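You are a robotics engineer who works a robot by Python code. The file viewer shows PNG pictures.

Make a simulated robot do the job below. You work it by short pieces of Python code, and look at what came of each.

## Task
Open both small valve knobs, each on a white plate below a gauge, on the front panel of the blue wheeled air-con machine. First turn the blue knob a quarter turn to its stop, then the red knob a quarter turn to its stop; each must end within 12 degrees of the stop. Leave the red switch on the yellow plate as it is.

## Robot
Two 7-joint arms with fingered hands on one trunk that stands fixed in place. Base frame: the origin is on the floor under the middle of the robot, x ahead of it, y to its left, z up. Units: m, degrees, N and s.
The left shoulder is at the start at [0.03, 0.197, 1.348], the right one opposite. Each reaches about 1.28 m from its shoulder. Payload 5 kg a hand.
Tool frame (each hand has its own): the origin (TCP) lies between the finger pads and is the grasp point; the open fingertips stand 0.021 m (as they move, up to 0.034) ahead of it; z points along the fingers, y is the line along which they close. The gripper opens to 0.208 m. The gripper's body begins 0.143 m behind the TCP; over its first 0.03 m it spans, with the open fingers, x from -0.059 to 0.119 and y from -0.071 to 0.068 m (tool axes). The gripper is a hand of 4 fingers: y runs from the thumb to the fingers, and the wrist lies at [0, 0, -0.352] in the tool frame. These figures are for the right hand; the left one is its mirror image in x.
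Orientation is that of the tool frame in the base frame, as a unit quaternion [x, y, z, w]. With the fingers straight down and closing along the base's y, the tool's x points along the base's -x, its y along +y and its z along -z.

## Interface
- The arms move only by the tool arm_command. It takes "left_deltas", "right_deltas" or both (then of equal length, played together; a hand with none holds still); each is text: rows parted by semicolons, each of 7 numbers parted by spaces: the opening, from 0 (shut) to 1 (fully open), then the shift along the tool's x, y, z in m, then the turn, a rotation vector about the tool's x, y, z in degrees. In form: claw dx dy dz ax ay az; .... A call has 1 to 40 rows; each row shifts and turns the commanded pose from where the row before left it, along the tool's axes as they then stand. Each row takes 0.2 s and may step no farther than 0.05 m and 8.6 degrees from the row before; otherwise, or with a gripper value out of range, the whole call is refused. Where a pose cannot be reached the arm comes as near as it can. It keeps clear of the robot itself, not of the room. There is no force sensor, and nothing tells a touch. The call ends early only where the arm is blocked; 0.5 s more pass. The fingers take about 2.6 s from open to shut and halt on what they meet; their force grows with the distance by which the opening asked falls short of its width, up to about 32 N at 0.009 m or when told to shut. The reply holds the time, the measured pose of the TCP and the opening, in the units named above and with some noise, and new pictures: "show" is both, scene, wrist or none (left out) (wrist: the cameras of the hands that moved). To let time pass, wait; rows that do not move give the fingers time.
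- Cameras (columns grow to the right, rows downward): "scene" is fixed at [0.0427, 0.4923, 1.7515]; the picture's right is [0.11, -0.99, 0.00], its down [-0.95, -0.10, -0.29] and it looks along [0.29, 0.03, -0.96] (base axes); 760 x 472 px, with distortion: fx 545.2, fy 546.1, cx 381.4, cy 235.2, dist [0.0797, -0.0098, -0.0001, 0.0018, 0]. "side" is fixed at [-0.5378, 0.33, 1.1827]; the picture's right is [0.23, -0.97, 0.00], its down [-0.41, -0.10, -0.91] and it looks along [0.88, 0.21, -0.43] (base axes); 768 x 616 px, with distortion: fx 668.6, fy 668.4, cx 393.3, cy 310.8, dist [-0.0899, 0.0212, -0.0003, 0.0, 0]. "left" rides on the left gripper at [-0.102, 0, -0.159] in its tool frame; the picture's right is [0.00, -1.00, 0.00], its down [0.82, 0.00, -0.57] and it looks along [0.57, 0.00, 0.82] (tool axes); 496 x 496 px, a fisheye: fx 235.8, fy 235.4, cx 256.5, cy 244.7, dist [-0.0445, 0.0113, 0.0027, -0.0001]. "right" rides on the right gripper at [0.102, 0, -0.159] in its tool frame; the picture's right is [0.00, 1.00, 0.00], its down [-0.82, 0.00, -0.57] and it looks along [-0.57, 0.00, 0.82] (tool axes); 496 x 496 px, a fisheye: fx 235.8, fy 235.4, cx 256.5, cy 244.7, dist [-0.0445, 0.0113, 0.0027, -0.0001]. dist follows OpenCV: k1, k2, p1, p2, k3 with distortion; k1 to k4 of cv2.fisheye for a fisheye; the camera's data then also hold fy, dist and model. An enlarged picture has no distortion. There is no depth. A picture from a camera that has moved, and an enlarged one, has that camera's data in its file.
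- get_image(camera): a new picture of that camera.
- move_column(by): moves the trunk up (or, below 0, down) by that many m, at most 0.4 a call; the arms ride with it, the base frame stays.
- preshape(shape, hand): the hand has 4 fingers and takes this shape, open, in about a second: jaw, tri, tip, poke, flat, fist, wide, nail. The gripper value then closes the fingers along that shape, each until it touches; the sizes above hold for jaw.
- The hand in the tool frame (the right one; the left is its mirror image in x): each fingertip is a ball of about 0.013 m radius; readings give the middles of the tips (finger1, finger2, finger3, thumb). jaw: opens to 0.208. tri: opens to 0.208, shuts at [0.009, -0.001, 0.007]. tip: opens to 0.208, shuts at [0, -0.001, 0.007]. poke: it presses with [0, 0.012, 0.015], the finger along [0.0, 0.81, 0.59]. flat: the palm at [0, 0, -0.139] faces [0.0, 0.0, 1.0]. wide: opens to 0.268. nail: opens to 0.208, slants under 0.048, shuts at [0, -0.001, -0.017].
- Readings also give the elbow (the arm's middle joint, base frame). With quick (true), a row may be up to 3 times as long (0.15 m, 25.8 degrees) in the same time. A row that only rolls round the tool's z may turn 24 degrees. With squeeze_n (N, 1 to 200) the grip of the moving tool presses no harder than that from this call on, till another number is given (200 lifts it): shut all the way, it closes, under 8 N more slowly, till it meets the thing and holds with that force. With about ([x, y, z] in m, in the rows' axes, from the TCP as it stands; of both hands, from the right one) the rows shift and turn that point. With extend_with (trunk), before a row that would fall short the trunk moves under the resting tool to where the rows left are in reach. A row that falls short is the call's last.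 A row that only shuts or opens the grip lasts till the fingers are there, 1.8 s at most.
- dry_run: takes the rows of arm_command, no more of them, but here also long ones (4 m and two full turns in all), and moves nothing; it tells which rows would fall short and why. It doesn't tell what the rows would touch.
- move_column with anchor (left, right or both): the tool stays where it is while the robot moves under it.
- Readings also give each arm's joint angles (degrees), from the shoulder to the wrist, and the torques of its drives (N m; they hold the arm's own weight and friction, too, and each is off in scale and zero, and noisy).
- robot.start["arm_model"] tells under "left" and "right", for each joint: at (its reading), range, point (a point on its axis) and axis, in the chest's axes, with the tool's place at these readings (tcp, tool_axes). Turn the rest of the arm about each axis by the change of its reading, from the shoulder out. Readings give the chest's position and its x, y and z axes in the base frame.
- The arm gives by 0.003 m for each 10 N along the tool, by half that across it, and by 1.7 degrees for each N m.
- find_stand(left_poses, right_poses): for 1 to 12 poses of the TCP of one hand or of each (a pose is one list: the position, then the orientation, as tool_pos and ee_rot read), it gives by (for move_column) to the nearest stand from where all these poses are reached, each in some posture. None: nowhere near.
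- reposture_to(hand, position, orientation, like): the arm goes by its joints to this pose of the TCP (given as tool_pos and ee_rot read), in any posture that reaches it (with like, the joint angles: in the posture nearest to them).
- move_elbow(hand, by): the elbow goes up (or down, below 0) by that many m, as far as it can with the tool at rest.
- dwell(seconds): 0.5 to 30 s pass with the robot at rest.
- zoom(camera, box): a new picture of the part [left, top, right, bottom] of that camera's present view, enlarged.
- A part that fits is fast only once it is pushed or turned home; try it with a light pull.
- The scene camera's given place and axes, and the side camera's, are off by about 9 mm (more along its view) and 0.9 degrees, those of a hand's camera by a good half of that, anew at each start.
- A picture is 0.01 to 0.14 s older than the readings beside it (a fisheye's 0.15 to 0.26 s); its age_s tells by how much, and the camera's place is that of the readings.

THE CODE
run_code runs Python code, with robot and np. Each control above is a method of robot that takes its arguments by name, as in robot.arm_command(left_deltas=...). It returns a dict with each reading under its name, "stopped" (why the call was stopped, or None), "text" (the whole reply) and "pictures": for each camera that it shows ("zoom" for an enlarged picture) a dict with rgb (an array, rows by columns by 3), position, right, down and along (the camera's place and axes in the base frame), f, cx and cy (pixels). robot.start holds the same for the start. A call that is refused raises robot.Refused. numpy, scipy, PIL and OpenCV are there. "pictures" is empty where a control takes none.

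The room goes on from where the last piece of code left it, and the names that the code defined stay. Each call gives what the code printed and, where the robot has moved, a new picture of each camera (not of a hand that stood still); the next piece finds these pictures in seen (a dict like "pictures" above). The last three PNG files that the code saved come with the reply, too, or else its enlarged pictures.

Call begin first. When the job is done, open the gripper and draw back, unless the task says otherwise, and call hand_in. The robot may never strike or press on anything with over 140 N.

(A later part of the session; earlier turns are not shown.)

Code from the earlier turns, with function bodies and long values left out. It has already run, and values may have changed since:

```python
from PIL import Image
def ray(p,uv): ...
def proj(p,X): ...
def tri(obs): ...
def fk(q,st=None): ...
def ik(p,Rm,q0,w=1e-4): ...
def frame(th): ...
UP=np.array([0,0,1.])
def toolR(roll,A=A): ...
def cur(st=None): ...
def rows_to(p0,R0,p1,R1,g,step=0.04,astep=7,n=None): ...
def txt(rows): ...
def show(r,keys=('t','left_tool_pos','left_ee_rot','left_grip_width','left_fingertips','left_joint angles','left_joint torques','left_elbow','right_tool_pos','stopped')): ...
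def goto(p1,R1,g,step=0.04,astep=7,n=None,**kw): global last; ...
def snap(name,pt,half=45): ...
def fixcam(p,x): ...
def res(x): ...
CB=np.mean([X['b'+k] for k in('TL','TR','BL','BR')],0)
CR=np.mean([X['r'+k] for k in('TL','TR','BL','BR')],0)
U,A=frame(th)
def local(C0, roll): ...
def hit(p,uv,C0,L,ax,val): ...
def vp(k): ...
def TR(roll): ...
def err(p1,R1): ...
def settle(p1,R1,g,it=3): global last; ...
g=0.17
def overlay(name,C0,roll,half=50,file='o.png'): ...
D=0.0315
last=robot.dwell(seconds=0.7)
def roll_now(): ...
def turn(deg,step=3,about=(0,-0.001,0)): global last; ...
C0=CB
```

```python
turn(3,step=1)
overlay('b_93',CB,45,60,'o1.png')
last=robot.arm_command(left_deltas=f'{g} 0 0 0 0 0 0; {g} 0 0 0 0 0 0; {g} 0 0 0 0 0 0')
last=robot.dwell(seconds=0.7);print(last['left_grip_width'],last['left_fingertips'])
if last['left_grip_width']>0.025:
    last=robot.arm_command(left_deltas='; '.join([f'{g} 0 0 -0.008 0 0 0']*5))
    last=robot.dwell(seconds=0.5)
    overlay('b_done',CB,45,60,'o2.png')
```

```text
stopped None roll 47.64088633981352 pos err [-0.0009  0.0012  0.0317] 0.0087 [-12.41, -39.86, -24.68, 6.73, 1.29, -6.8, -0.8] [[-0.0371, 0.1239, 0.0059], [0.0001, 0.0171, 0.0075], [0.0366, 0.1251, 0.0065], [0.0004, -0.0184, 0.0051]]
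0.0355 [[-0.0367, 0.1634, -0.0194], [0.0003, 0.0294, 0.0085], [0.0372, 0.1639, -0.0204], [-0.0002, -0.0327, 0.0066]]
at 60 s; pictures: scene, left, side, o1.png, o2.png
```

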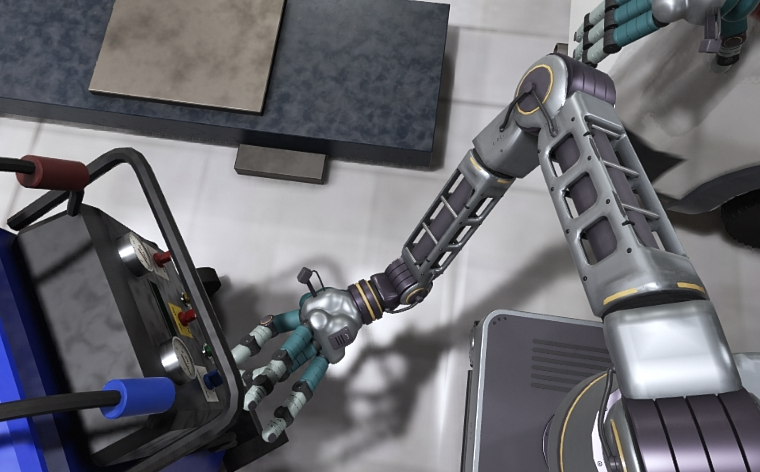

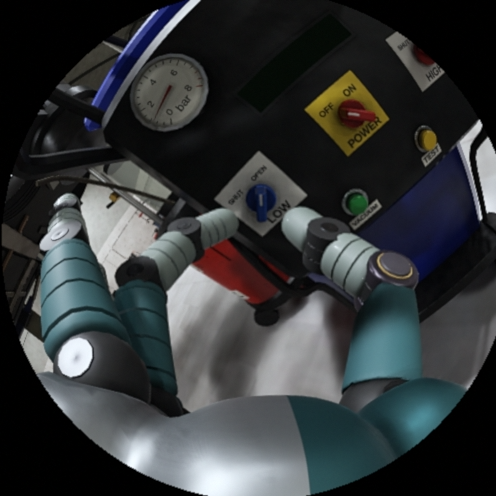

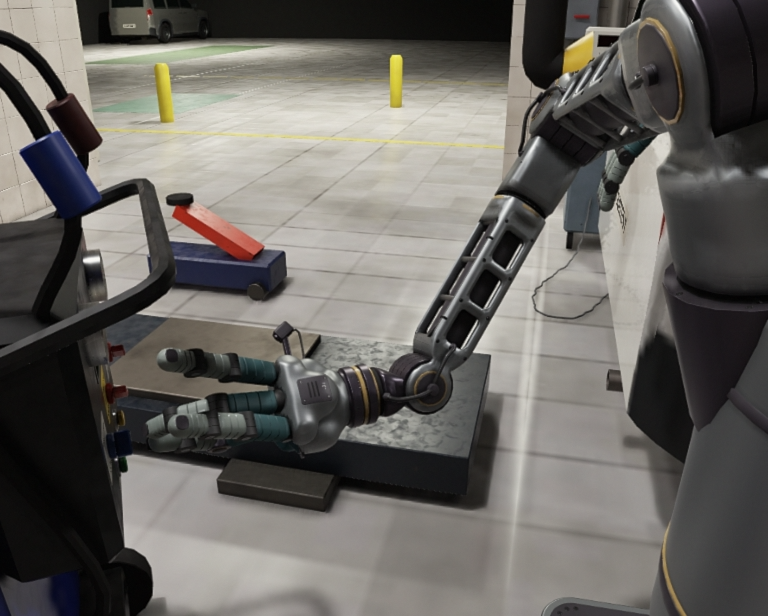

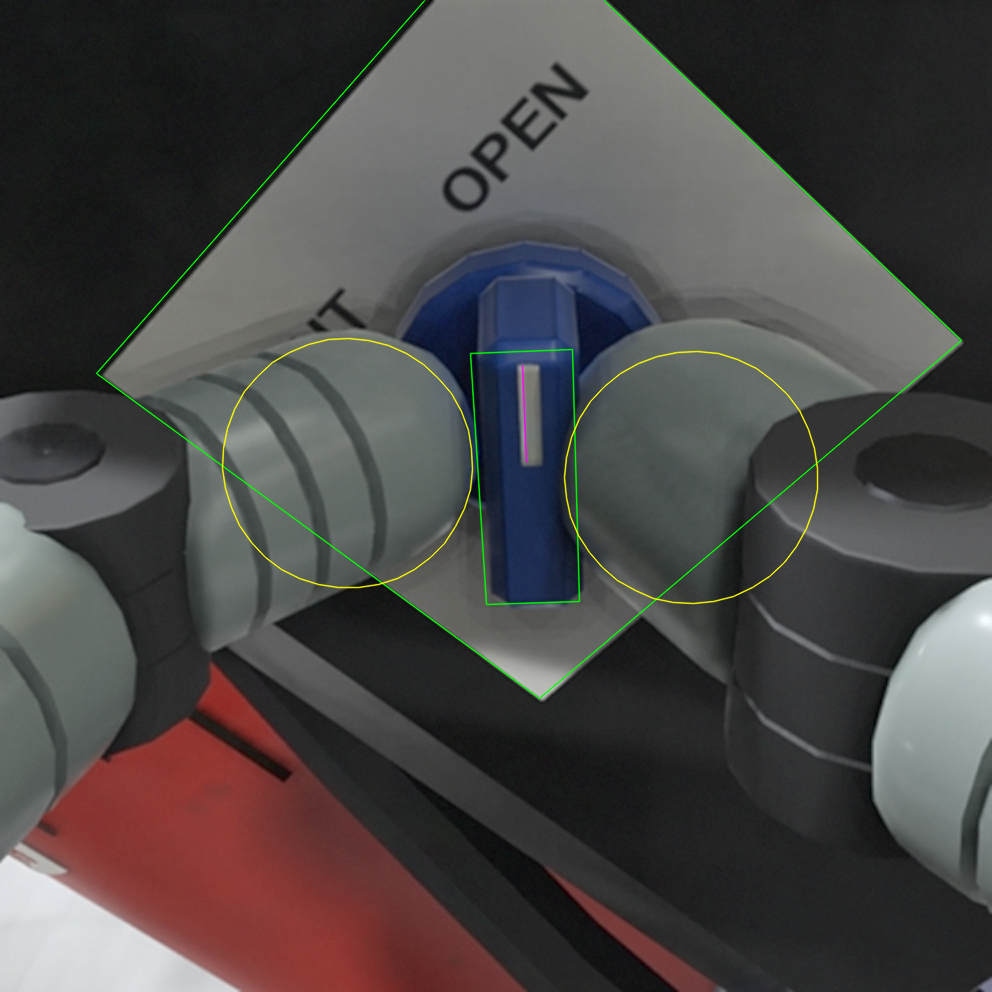

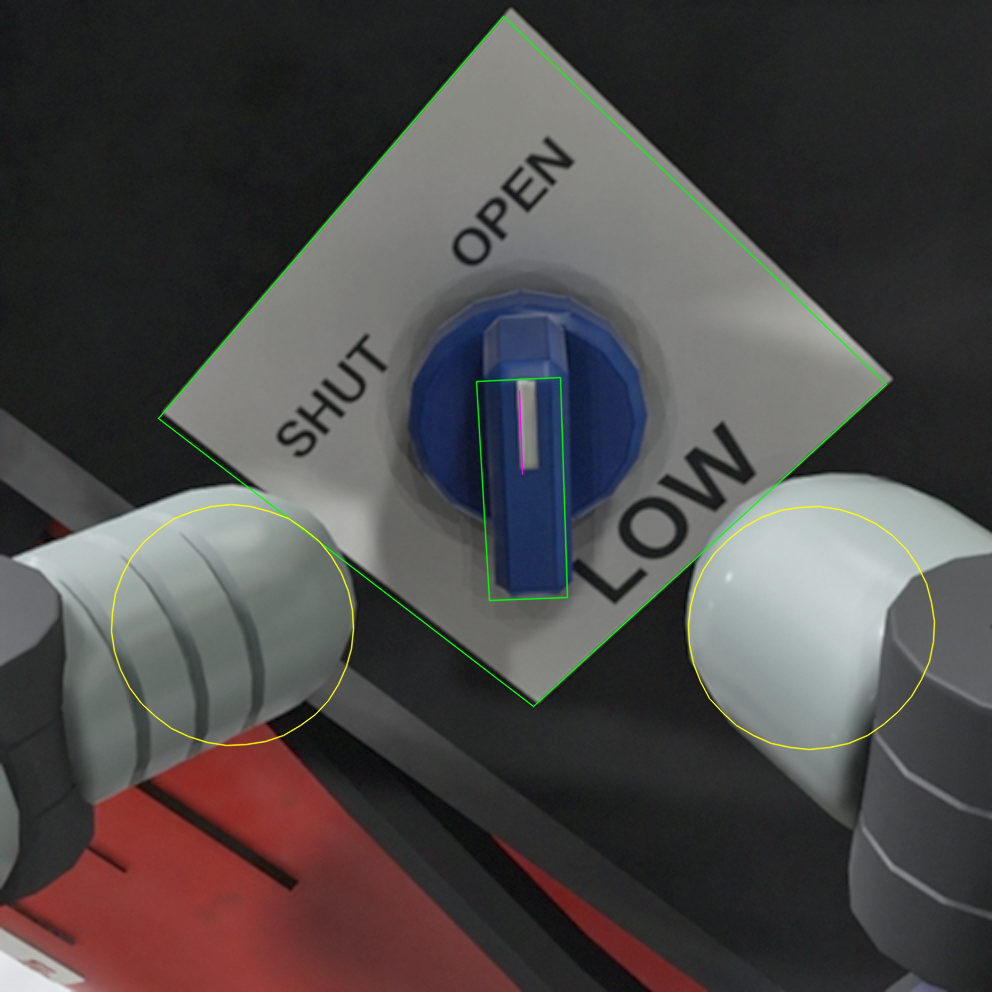

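```python
goto(CB-A*0.17,TR(45),g,step=0.025)
goto(CR-A*0.17,TR(45),g,step=0.03)
last=robot.dwell(seconds=0.5)
p0,R0=cur()
rw=rows_to(p0,R0,CR-A*0.17,TR(135),g)+rows_to(CR-A*0.17,TR(135),CR-A*D,TR(135),g)+rows_to(CR-A*D,TR(135),CR-A*D,TR(229),g)
print(len(rw),robot.dry_run(left_deltas=txt(rw))['text'])
r=goto(CR-A*0.17,TR(135),g);show(r)
```

```text
31 every row is in reach
left fingertips at the last pose, as now bent (base frame): [[0.339, 0.985, 0.541], [0.274, 0.973, 0.666], [0.385, 1.016, 0.589], [0.241, 0.947, 0.714]]
t 67.3
left_tool_pos [0.3414, 0.8415, 0.688]
left_ee_rot [0.066, 0.705, 0.539, -0.457]
left_grip_width 0.0355
left_fingertips [[-0.0367, 0.1634, -0.0194], [0.0003, 0.0294, 0.0085], [0.0372, 0.1639, -0.0204], [-0.0002, -0.0327, 0.0066]]
left_joint angles [21.4, 85.9, -36.6, 75.5, 108.1, -75.7, -60.8]
left_joint torques [-17.17, -54.02, -15.56, -9.88, -1.56, -4.56, -0.42]
left_elbow [0.4703, 0.3835, 1.0974]
right_tool_pos [0.6916, 0.1095, 0.8755]
stopped None
at 67 s; pictures: scene, left, side
```

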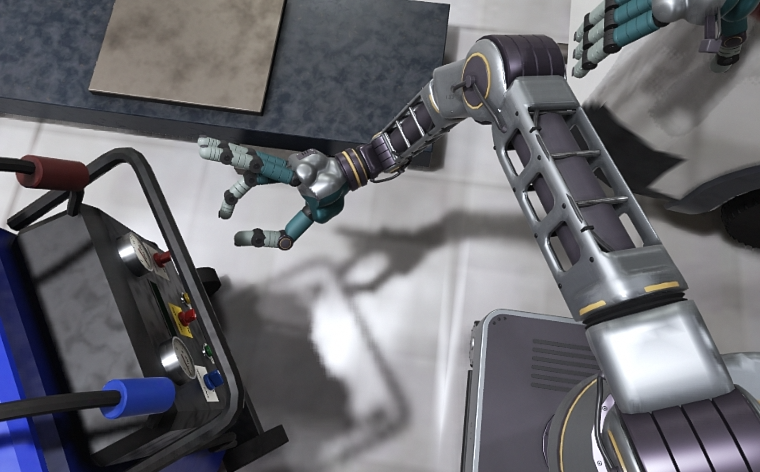

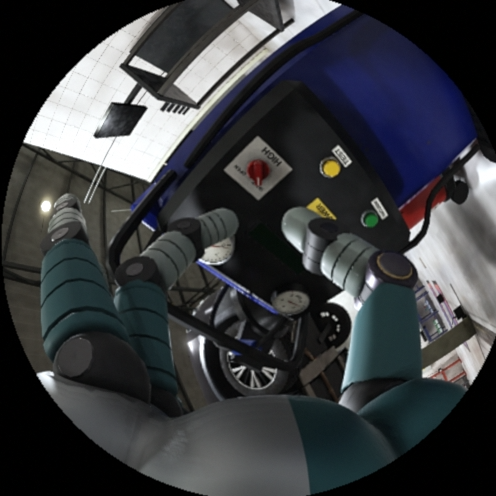

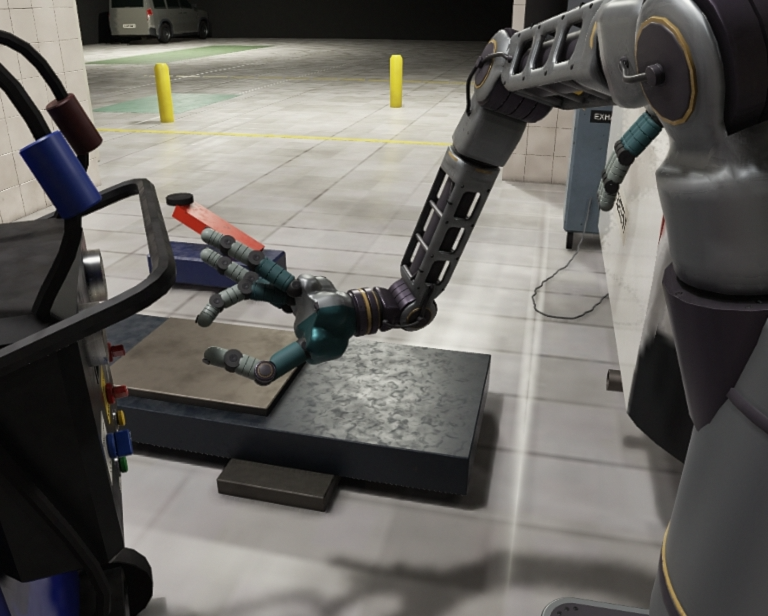

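```python
last=robot.dwell(seconds=0.5)
goto(CR-A*0.065,TR(135),g,step=0.015)
settle(CR-A*0.065,TR(135),g,it=2);show(last)
overlay('r_pre',CR,-45,60)
```

```text
err [-0.0009  0.0015  0.001 ] [-0.0546 -0.2285  0.076 ]
t 72.6
left_tool_pos [0.282, 0.928, 0.6906]
left_ee_rot [0.064, 0.705, 0.542, -0.453]
left_grip_width 0.0355
left_fingertips [[-0.0367, 0.1634, -0.0194], [0.0003, 0.0294, 0.0085], [0.0372, 0.1639, -0.0204], [-0.0002, -0.0327, 0.0066]]
left_joint angles [27.9, 85.6, -40.7, 74.1, 103.8, -69.5, -59.7]
left_joint torques [-15.51, -53.73, -17.21, -9.7, -1.2, -4.54, -0.37]
left_elbow [0.4405, 0.4328, 1.0874]
right_tool_pos [0.6919, 0.1097, 0.8759]
stopped None
at 73 s; pictures: scene, left, side, o.png
```

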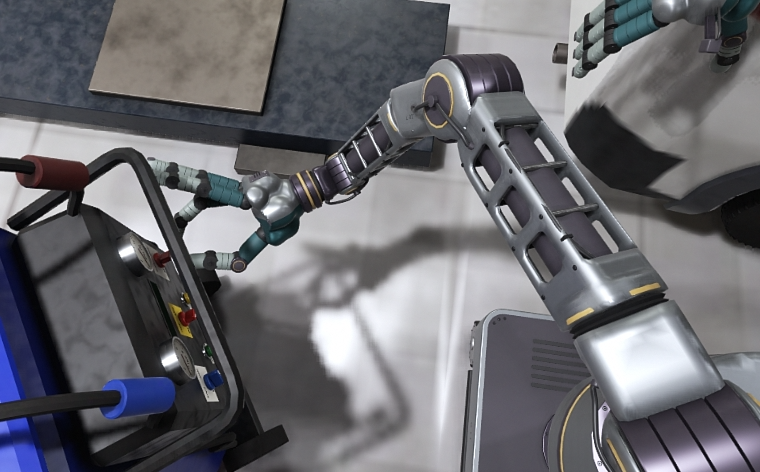

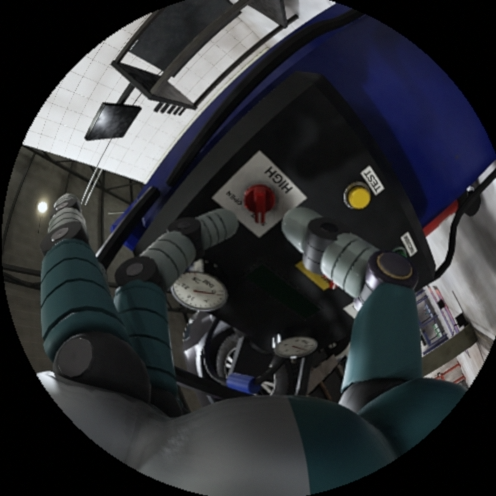

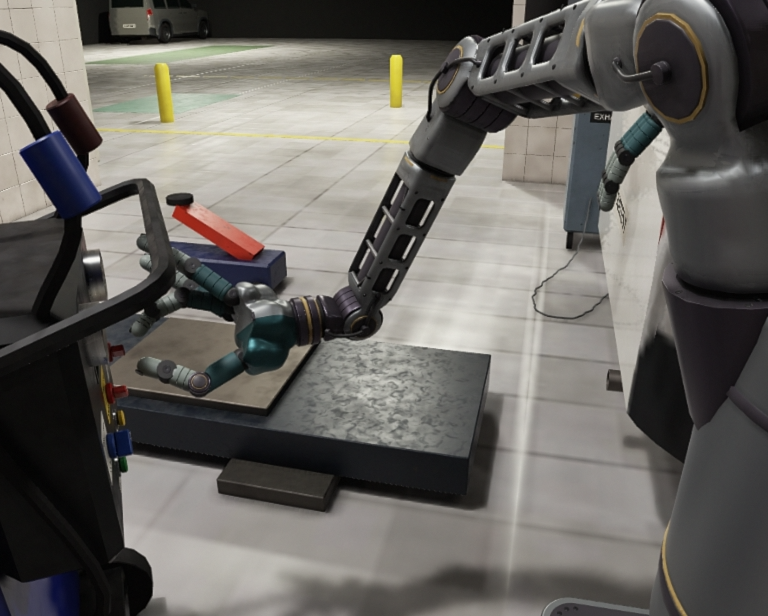

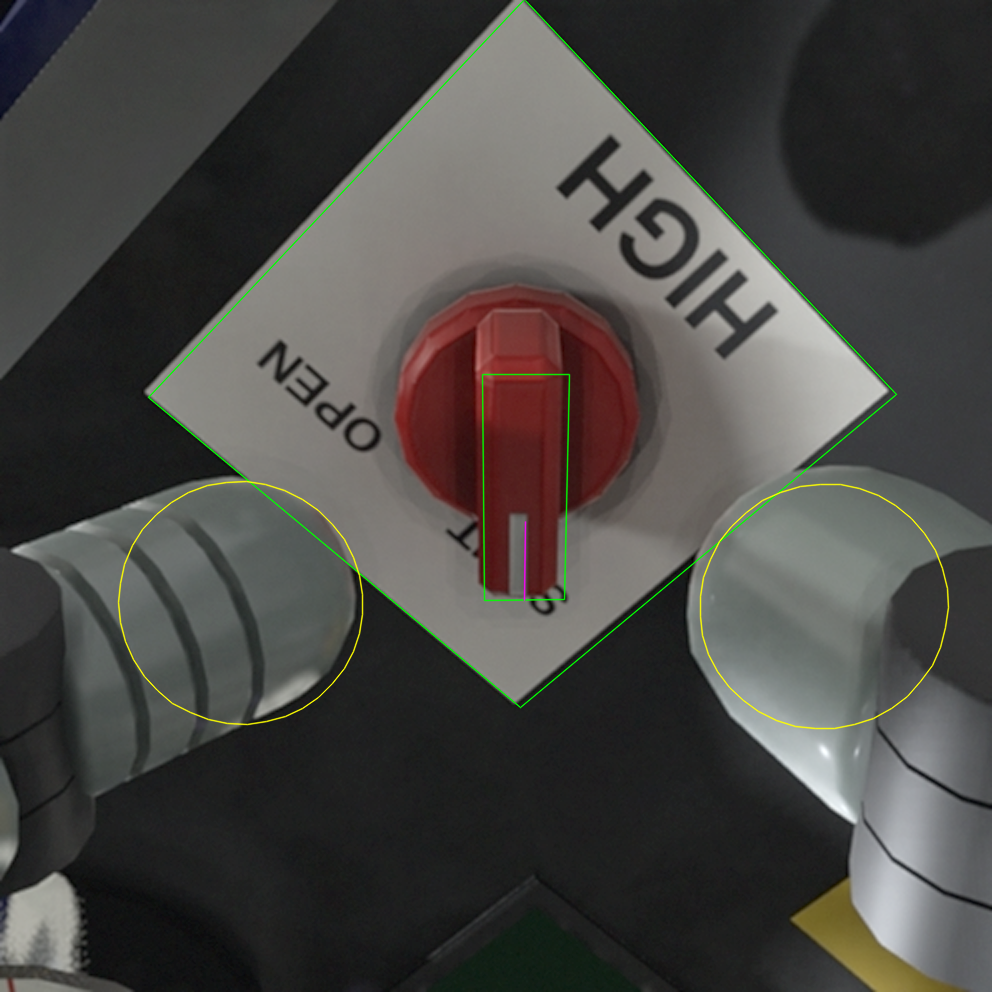

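```python
C0=CR
last=robot.arm_command(left_deltas='; '.join([f'{g} 0.0001 0 0.005 0 0 0']*5))
last=robot.dwell(seconds=0.6)
e,a=err(CR-A*0.032,TR(135));print(e,a)
last=robot.arm_command(left_deltas='; '.join([f'{g} 0 0 {-e[2]/3:.5f} 0 0 0']*3))
last=robot.dwell(seconds=0.6);print(err(CR-A*0.032,TR(135)));show(last)
overlay('r_in',CR,-45,60)
```

```text
[-0.0007  0.0005 -0.0083] [-0.0546 -0.2285  0.076 ]
(array([-0.0006, -0.    ,  0.0006]), array([-0.0546, -0.2285,  0.076 ]))
t 76.3
left_tool_pos [0.2623, 0.954, 0.6898]
left_ee_rot [0.064, 0.705, 0.542, -0.453]
left_grip_width 0.0355
left_fingertips [[-0.0367, 0.1634, -0.0194], [0.0003, 0.0294, 0.0085], [0.0372, 0.1639, -0.0204], [-0.0002, -0.0327, 0.0066]]
left_joint angles [30.3, 85.4, -41.6, 73.0, 102.3, -67.8, -59.7]
left_joint torques [-16.58, -54.73, -17.66, -9.27, -1.38, -4.56, -0.38]
left_elbow [0.4308, 0.4508, 1.0829]
right_tool_pos [0.6919, 0.1098, 0.8759]
stopped None
at 76 s; pictures: scene, left, side, o.png
```

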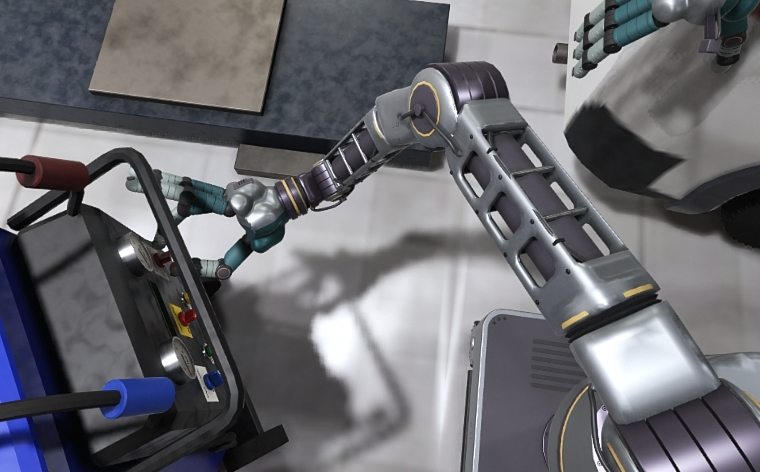

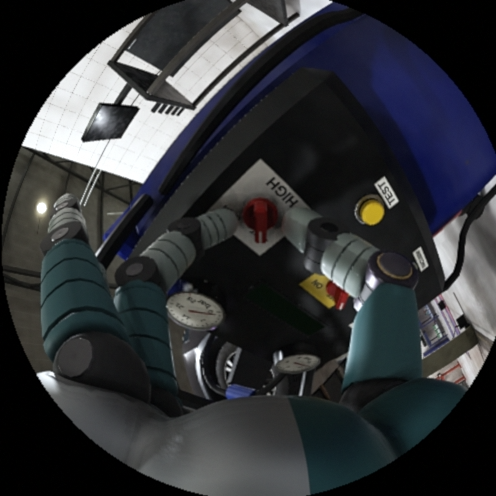

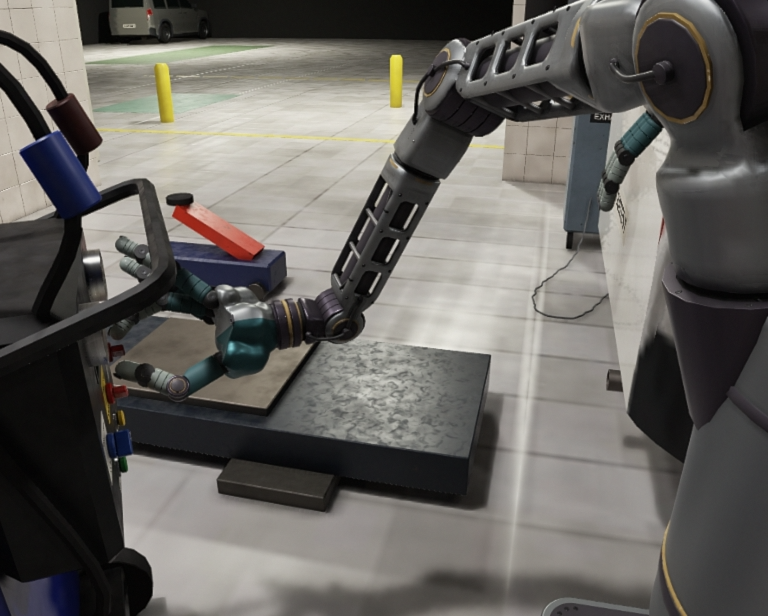

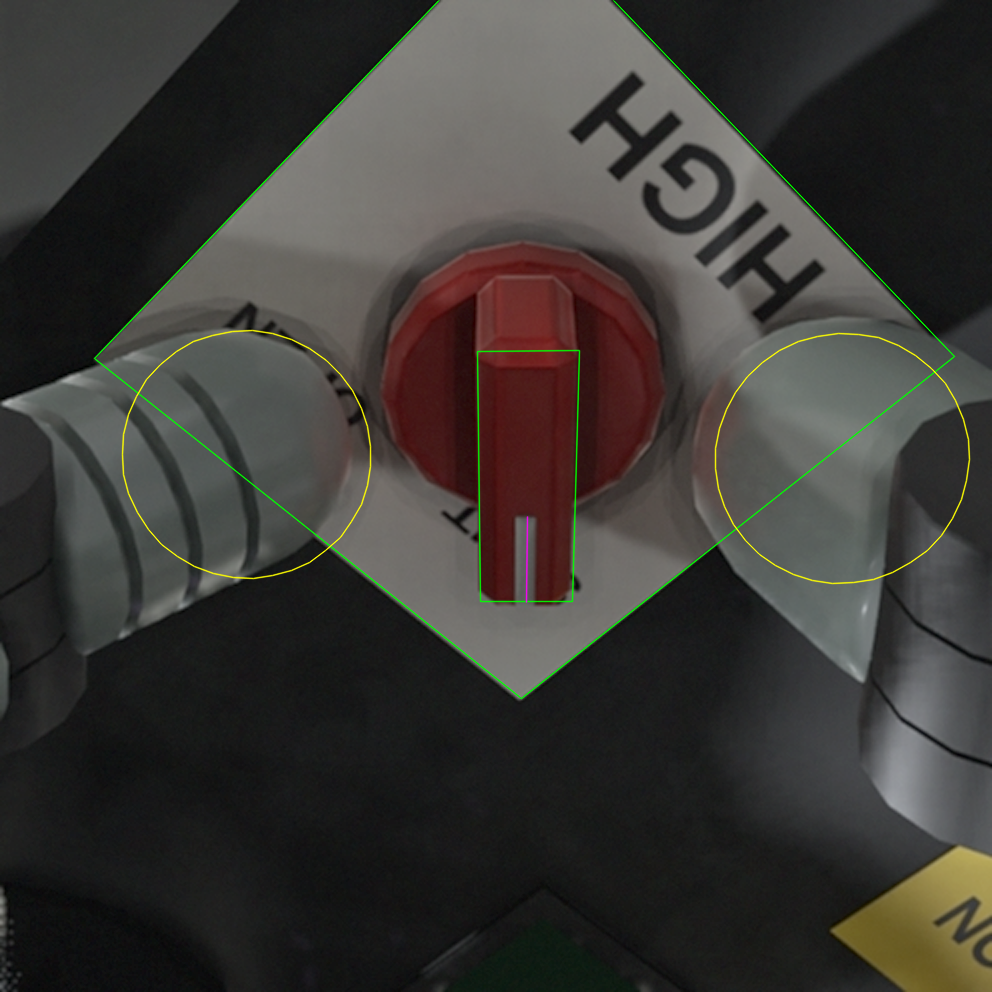

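```python
last=robot.arm_command(left_deltas='0 0 0 0 0 0 0; 0 0 0 0 0 0 0; 0 0 0 0 0 0 0',squeeze_n=20)
last=robot.dwell(seconds=0.7);show(last);print(err(CR-A*D,TR(135)))
overlay('r_grip',CR,-45,60,'o1.png')
if 0.005<last['left_grip_width']<0.013:
    turn(30,about=(0,-0.0005,0))
    overlay('r_30',CR,roll_now()-180,60,'o2.png')
```

```text
t 79.2
left_tool_pos [0.2636, 0.954, 0.69]
left_ee_rot [0.068, 0.701, 0.547, -0.453]
left_grip_width 0.0075
left_fingertips [[-0.0369, 0.1378, -0.0008], [-0.0001, 0.0164, 0.0091], [0.0375, 0.1247, 0.0054], [-0.0001, -0.0187, 0.0052]]
left_joint angles [30.2, 85.7, -41.9, 73.1, 101.9, -68.0, -59.2]
left_joint torques [-13.33, -52.08, -15.39, -8.07, -0.04, -3.84, -0.28]
left_elbow [0.4321, 0.4486, 1.0811]
right_tool_pos [0.6919, 0.1097, 0.8759]
stopped None
(array([-0.0012,  0.0009, -0.0007]), array([-0.9146, -0.2331,  0.1672]))
stopped None roll 165.1390636811257 pos err [ 0.0008 -0.001   0.0327] 0.0072 [-13.29, -53.48, -15.74, -8.34, 0.34, -3.92, -0.37] [[-0.0369, 0.1237, 0.0059], [-0.0001, 0.0164, 0.0091], [0.0367, 0.1231, 0.0065], [-0.0001, -0.0187, 0.0052]]
at 82 s; pictures: scene, left, side, o1.png, o2.png
```

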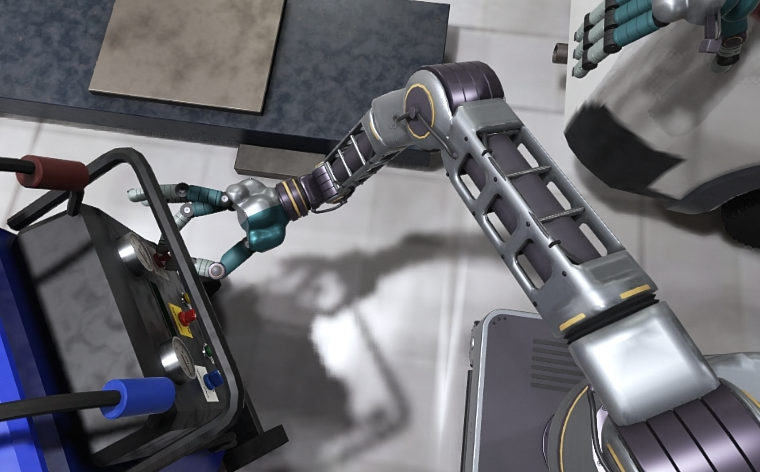

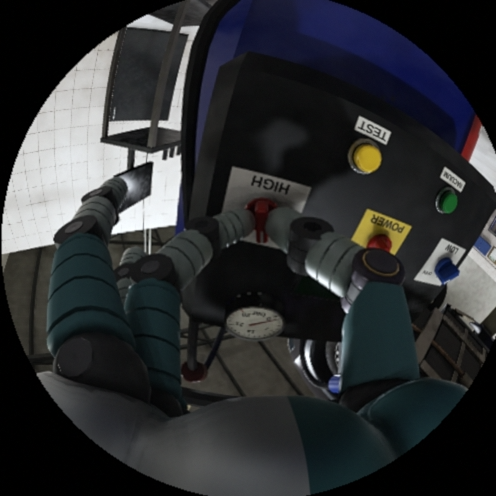

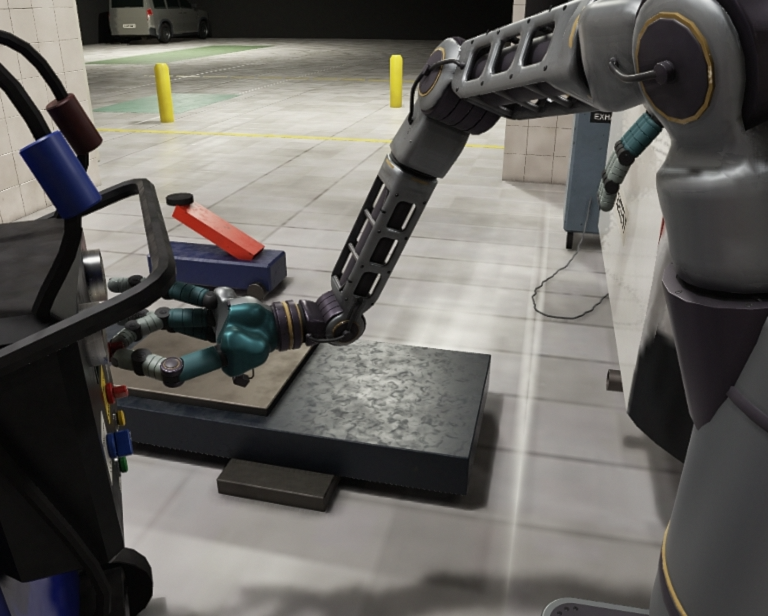

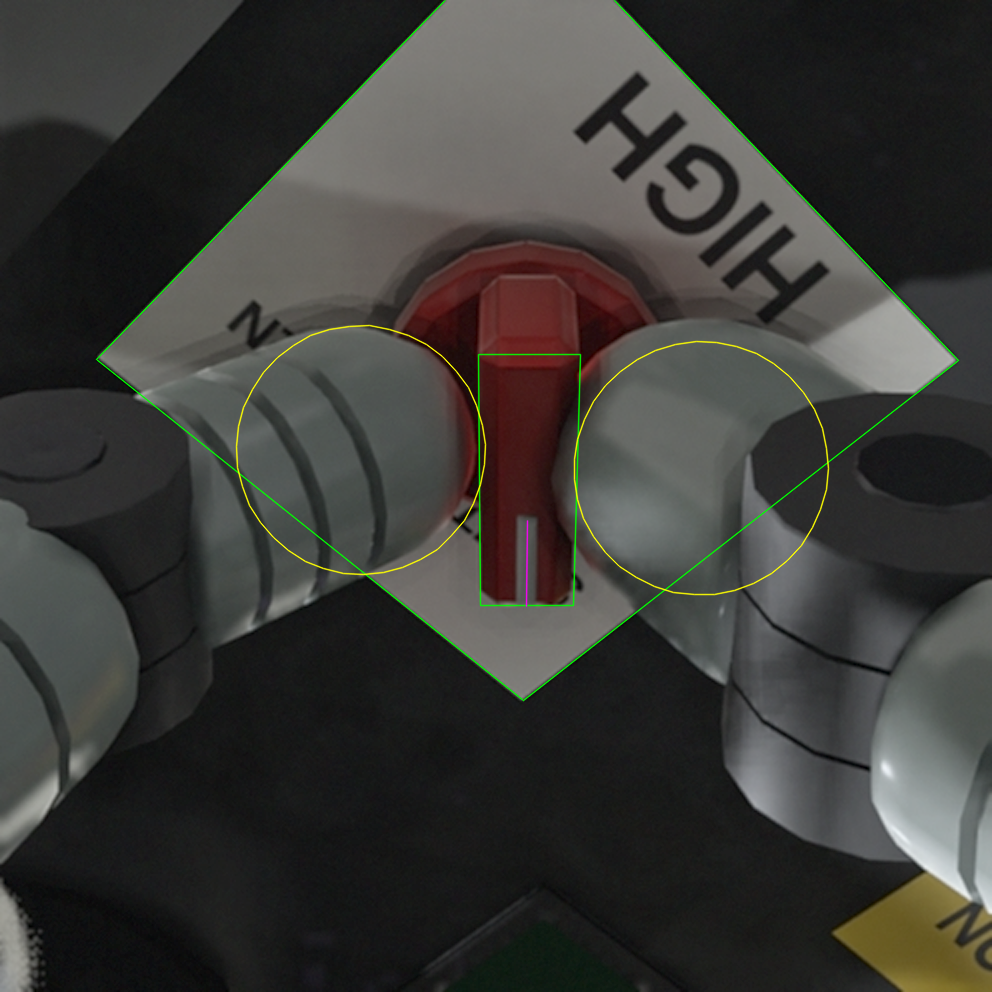

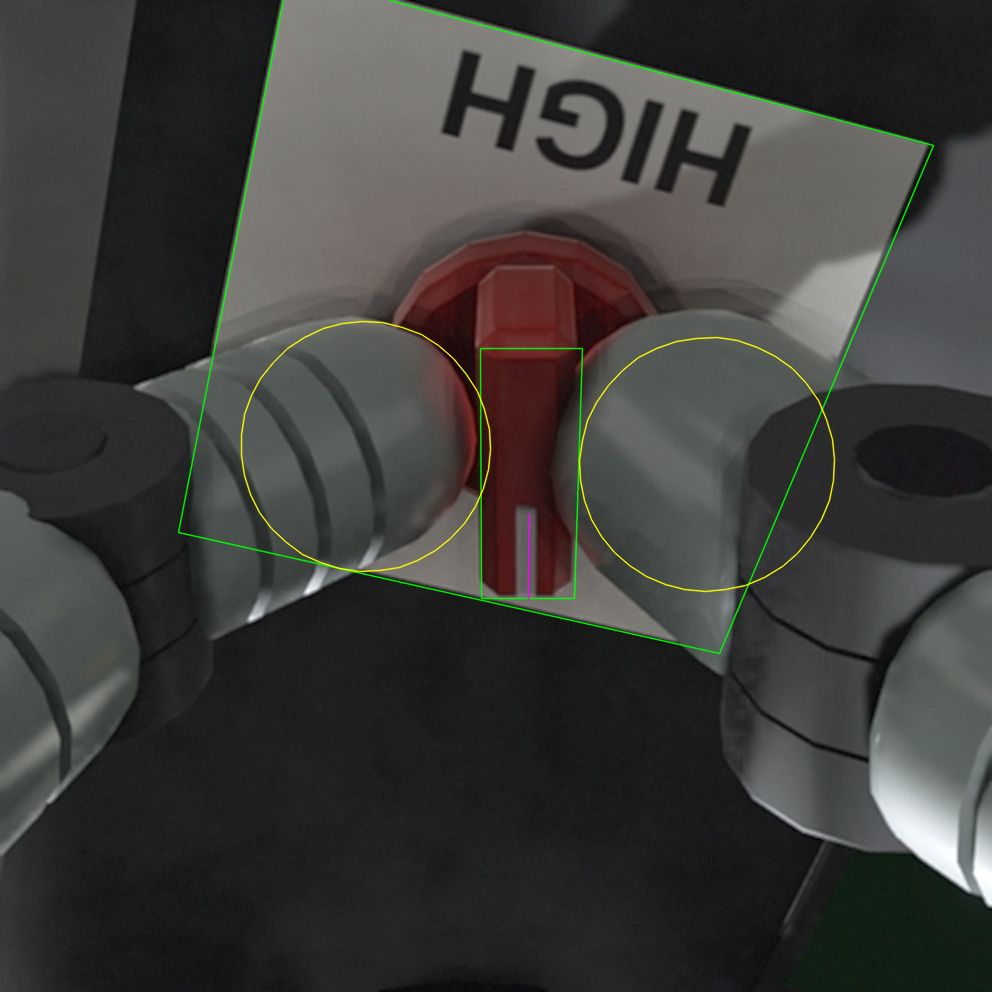

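```python
turn(30,about=(0,-0.0005,0))
turn(30,about=(0,-0.0005,0))
overlay('r_90',CR,45,60,'o1.png')
turn(3,step=1,about=(0,-0.0005,0))
overlay('r_93',CR,45,60,'o2.png')
```

```text
stopped None roll -164.80593529611568 pos err [ 0.0019 -0.0024  0.031 ] 0.0071 [-15.72, -58.24, -19.73, -10.98, -1.2, -7.02, -0.35] [[-0.0369, 0.1237, 0.0059], [-0.0001, 0.0164, 0.0091], [0.0367, 0.1231, 0.0065], [-0.0001, -0.0187, 0.0052]]
stopped None roll -134.68526977608414 pos err [-0.0005 -0.0019  0.0306] 0.0067 [-15.68, -59.57, -20.92, -11.09, -2.31, -7.29, -0.34] [[-0.0369, 0.1237, 0.0059], [-0.0001, 0.0164, 0.0091], [0.0367, 0.1231, 0.0065], [-0.0001, -0.0187, 0.0052]]
stopped None roll -131.76385354631554 pos err [-0.0005 -0.0018  0.0307] 0.0067 [-16.58, -58.94, -21.51, -12.38, -1.93, -7.67, -0.54] [[-0.0369, 0.1237, 0.0059], [-0.0004, 0.0176, 0.0093], [0.0367, 0.1231, 0.0065], [-0.0001, -0.0187, 0.0052]]
at 90 s; pictures: scene, left, side, o1.png, o2.png
```

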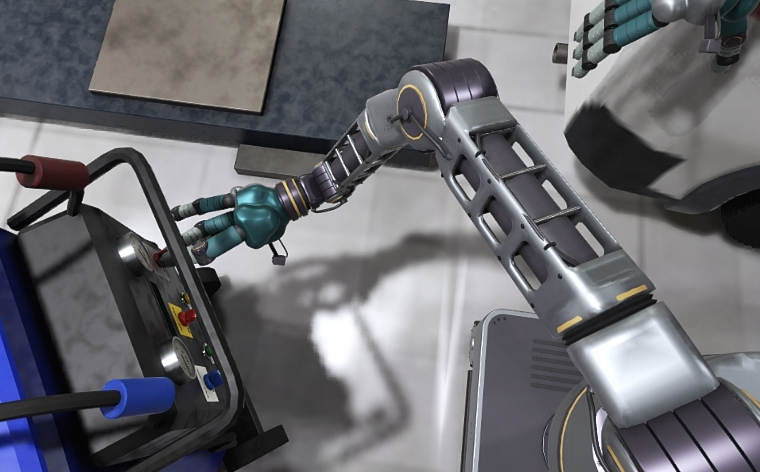

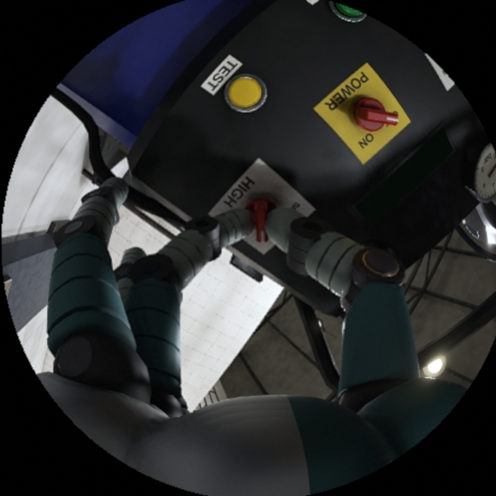

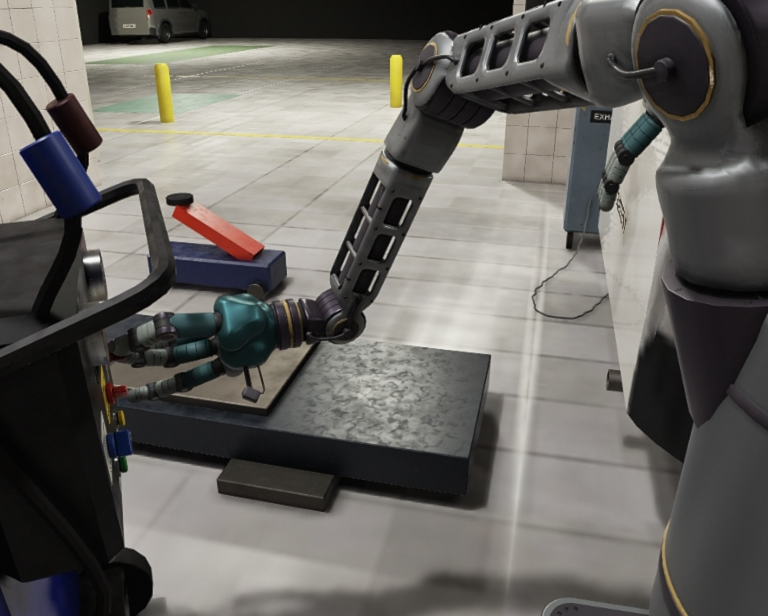

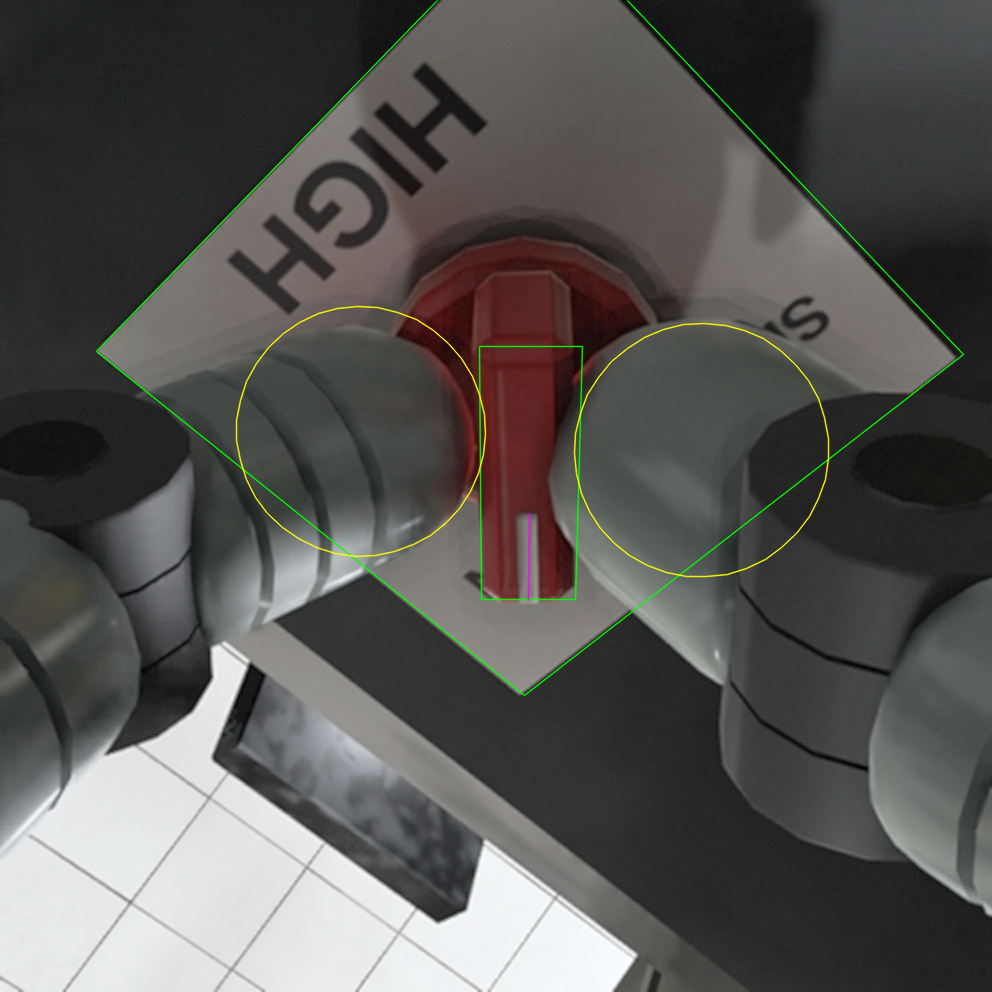

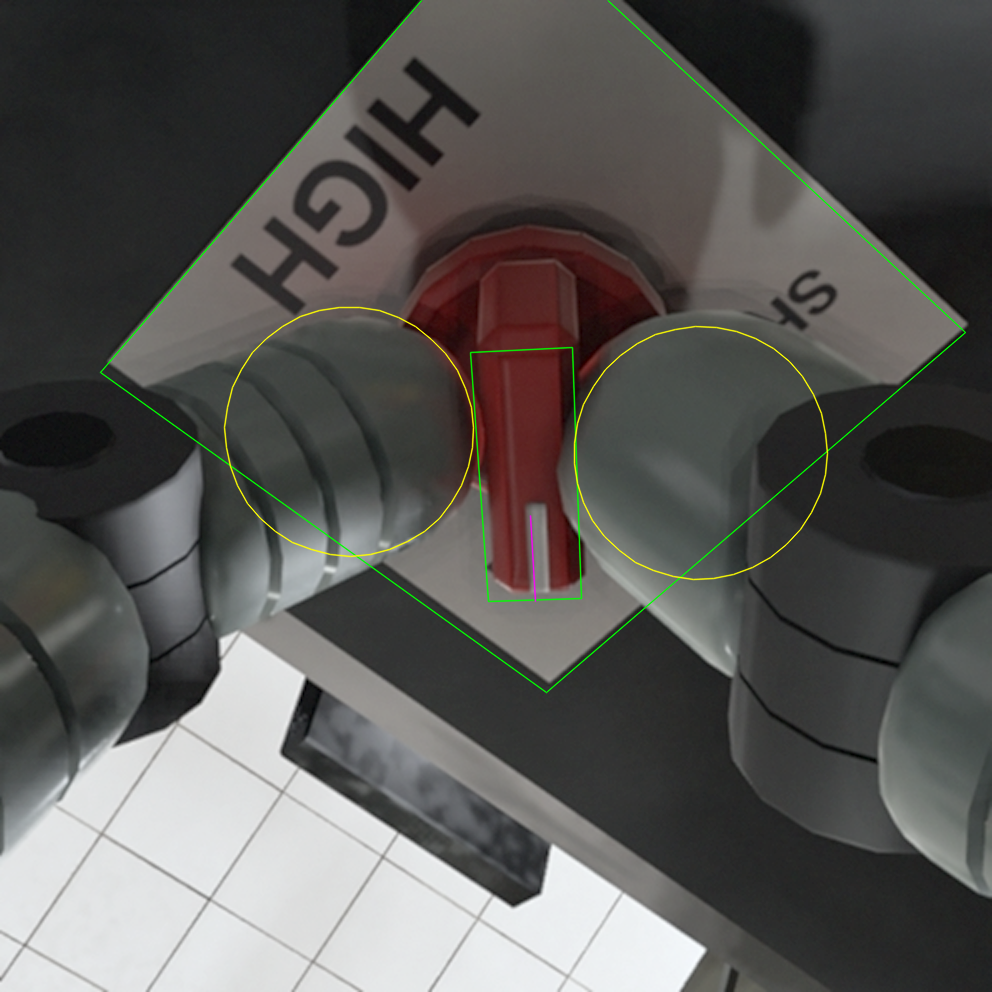

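```python
last=robot.arm_command(left_deltas=f'{g} 0 0 0 0 0 0; {g} 0 0 0 0 0 0; {g} 0 0 0 0 0 0')
last=robot.dwell(seconds=0.7);print(last['left_grip_width'],last['left_fingertips'])
assert last['left_grip_width']>0.025
last=robot.arm_command(left_deltas='; '.join([f'{g} 0 0 -0.008 0 0 0']*5+[f'{g} 0 0 -0.025 0 0 0']*5))
last=robot.dwell(seconds=0.5)
goto(CR-A*0.2,TR(110),g)
PM=(CB+CR)/2-A*0.22
goto(PM,TR(0),g)
last=robot.preshape(shape='jaw',hand='left')
last=robot.dwell(seconds=2);show(last)
overlay('b_end',CB,45,35,'o1.png')
overlay('r_end',CR,45,35,'o2.png')
z=robot.zoom(camera='left',box=[150,60,370,280])
Image.fromarray(z['pictures']['zoom']['rgb']).resize((992,992),Image.LANCZOS).save('o3.png')
```

```text
0.0365 [[-0.037, 0.1636, -0.0195], [-0.0005, 0.0304, 0.0075], [0.037, 0.1638, -0.0197], [-0.0002, -0.0331, 0.005]]
t 106.2
left_tool_pos [0.2636, 0.7223, 0.6905]
left_ee_rot [-0.626, 0.329, 0.627, 0.328]
left_grip_width 0.2078
left_fingertips [[-0.0371, 0.1172, 0.008], [0.0001, 0.1163, 0.0095], [0.0367, 0.1166, 0.0083], [0.0, -0.1185, 0.0059]]
left_joint angles [-0.9, 99.7, -53.5, 95.3, 133.6, -55.8, 78.1]
left_joint torques [-16.66, -42.6, -20.61, 0.89, -1.18, -4.73, -0.8]
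left_elbow [0.4971, 0.1871, 1.063]
right_tool_pos [0.6919, 0.1097, 0.8759]
stopped None
at 106 s; pictures: scene, left, side, o1.png, o2.png, o3.png
```

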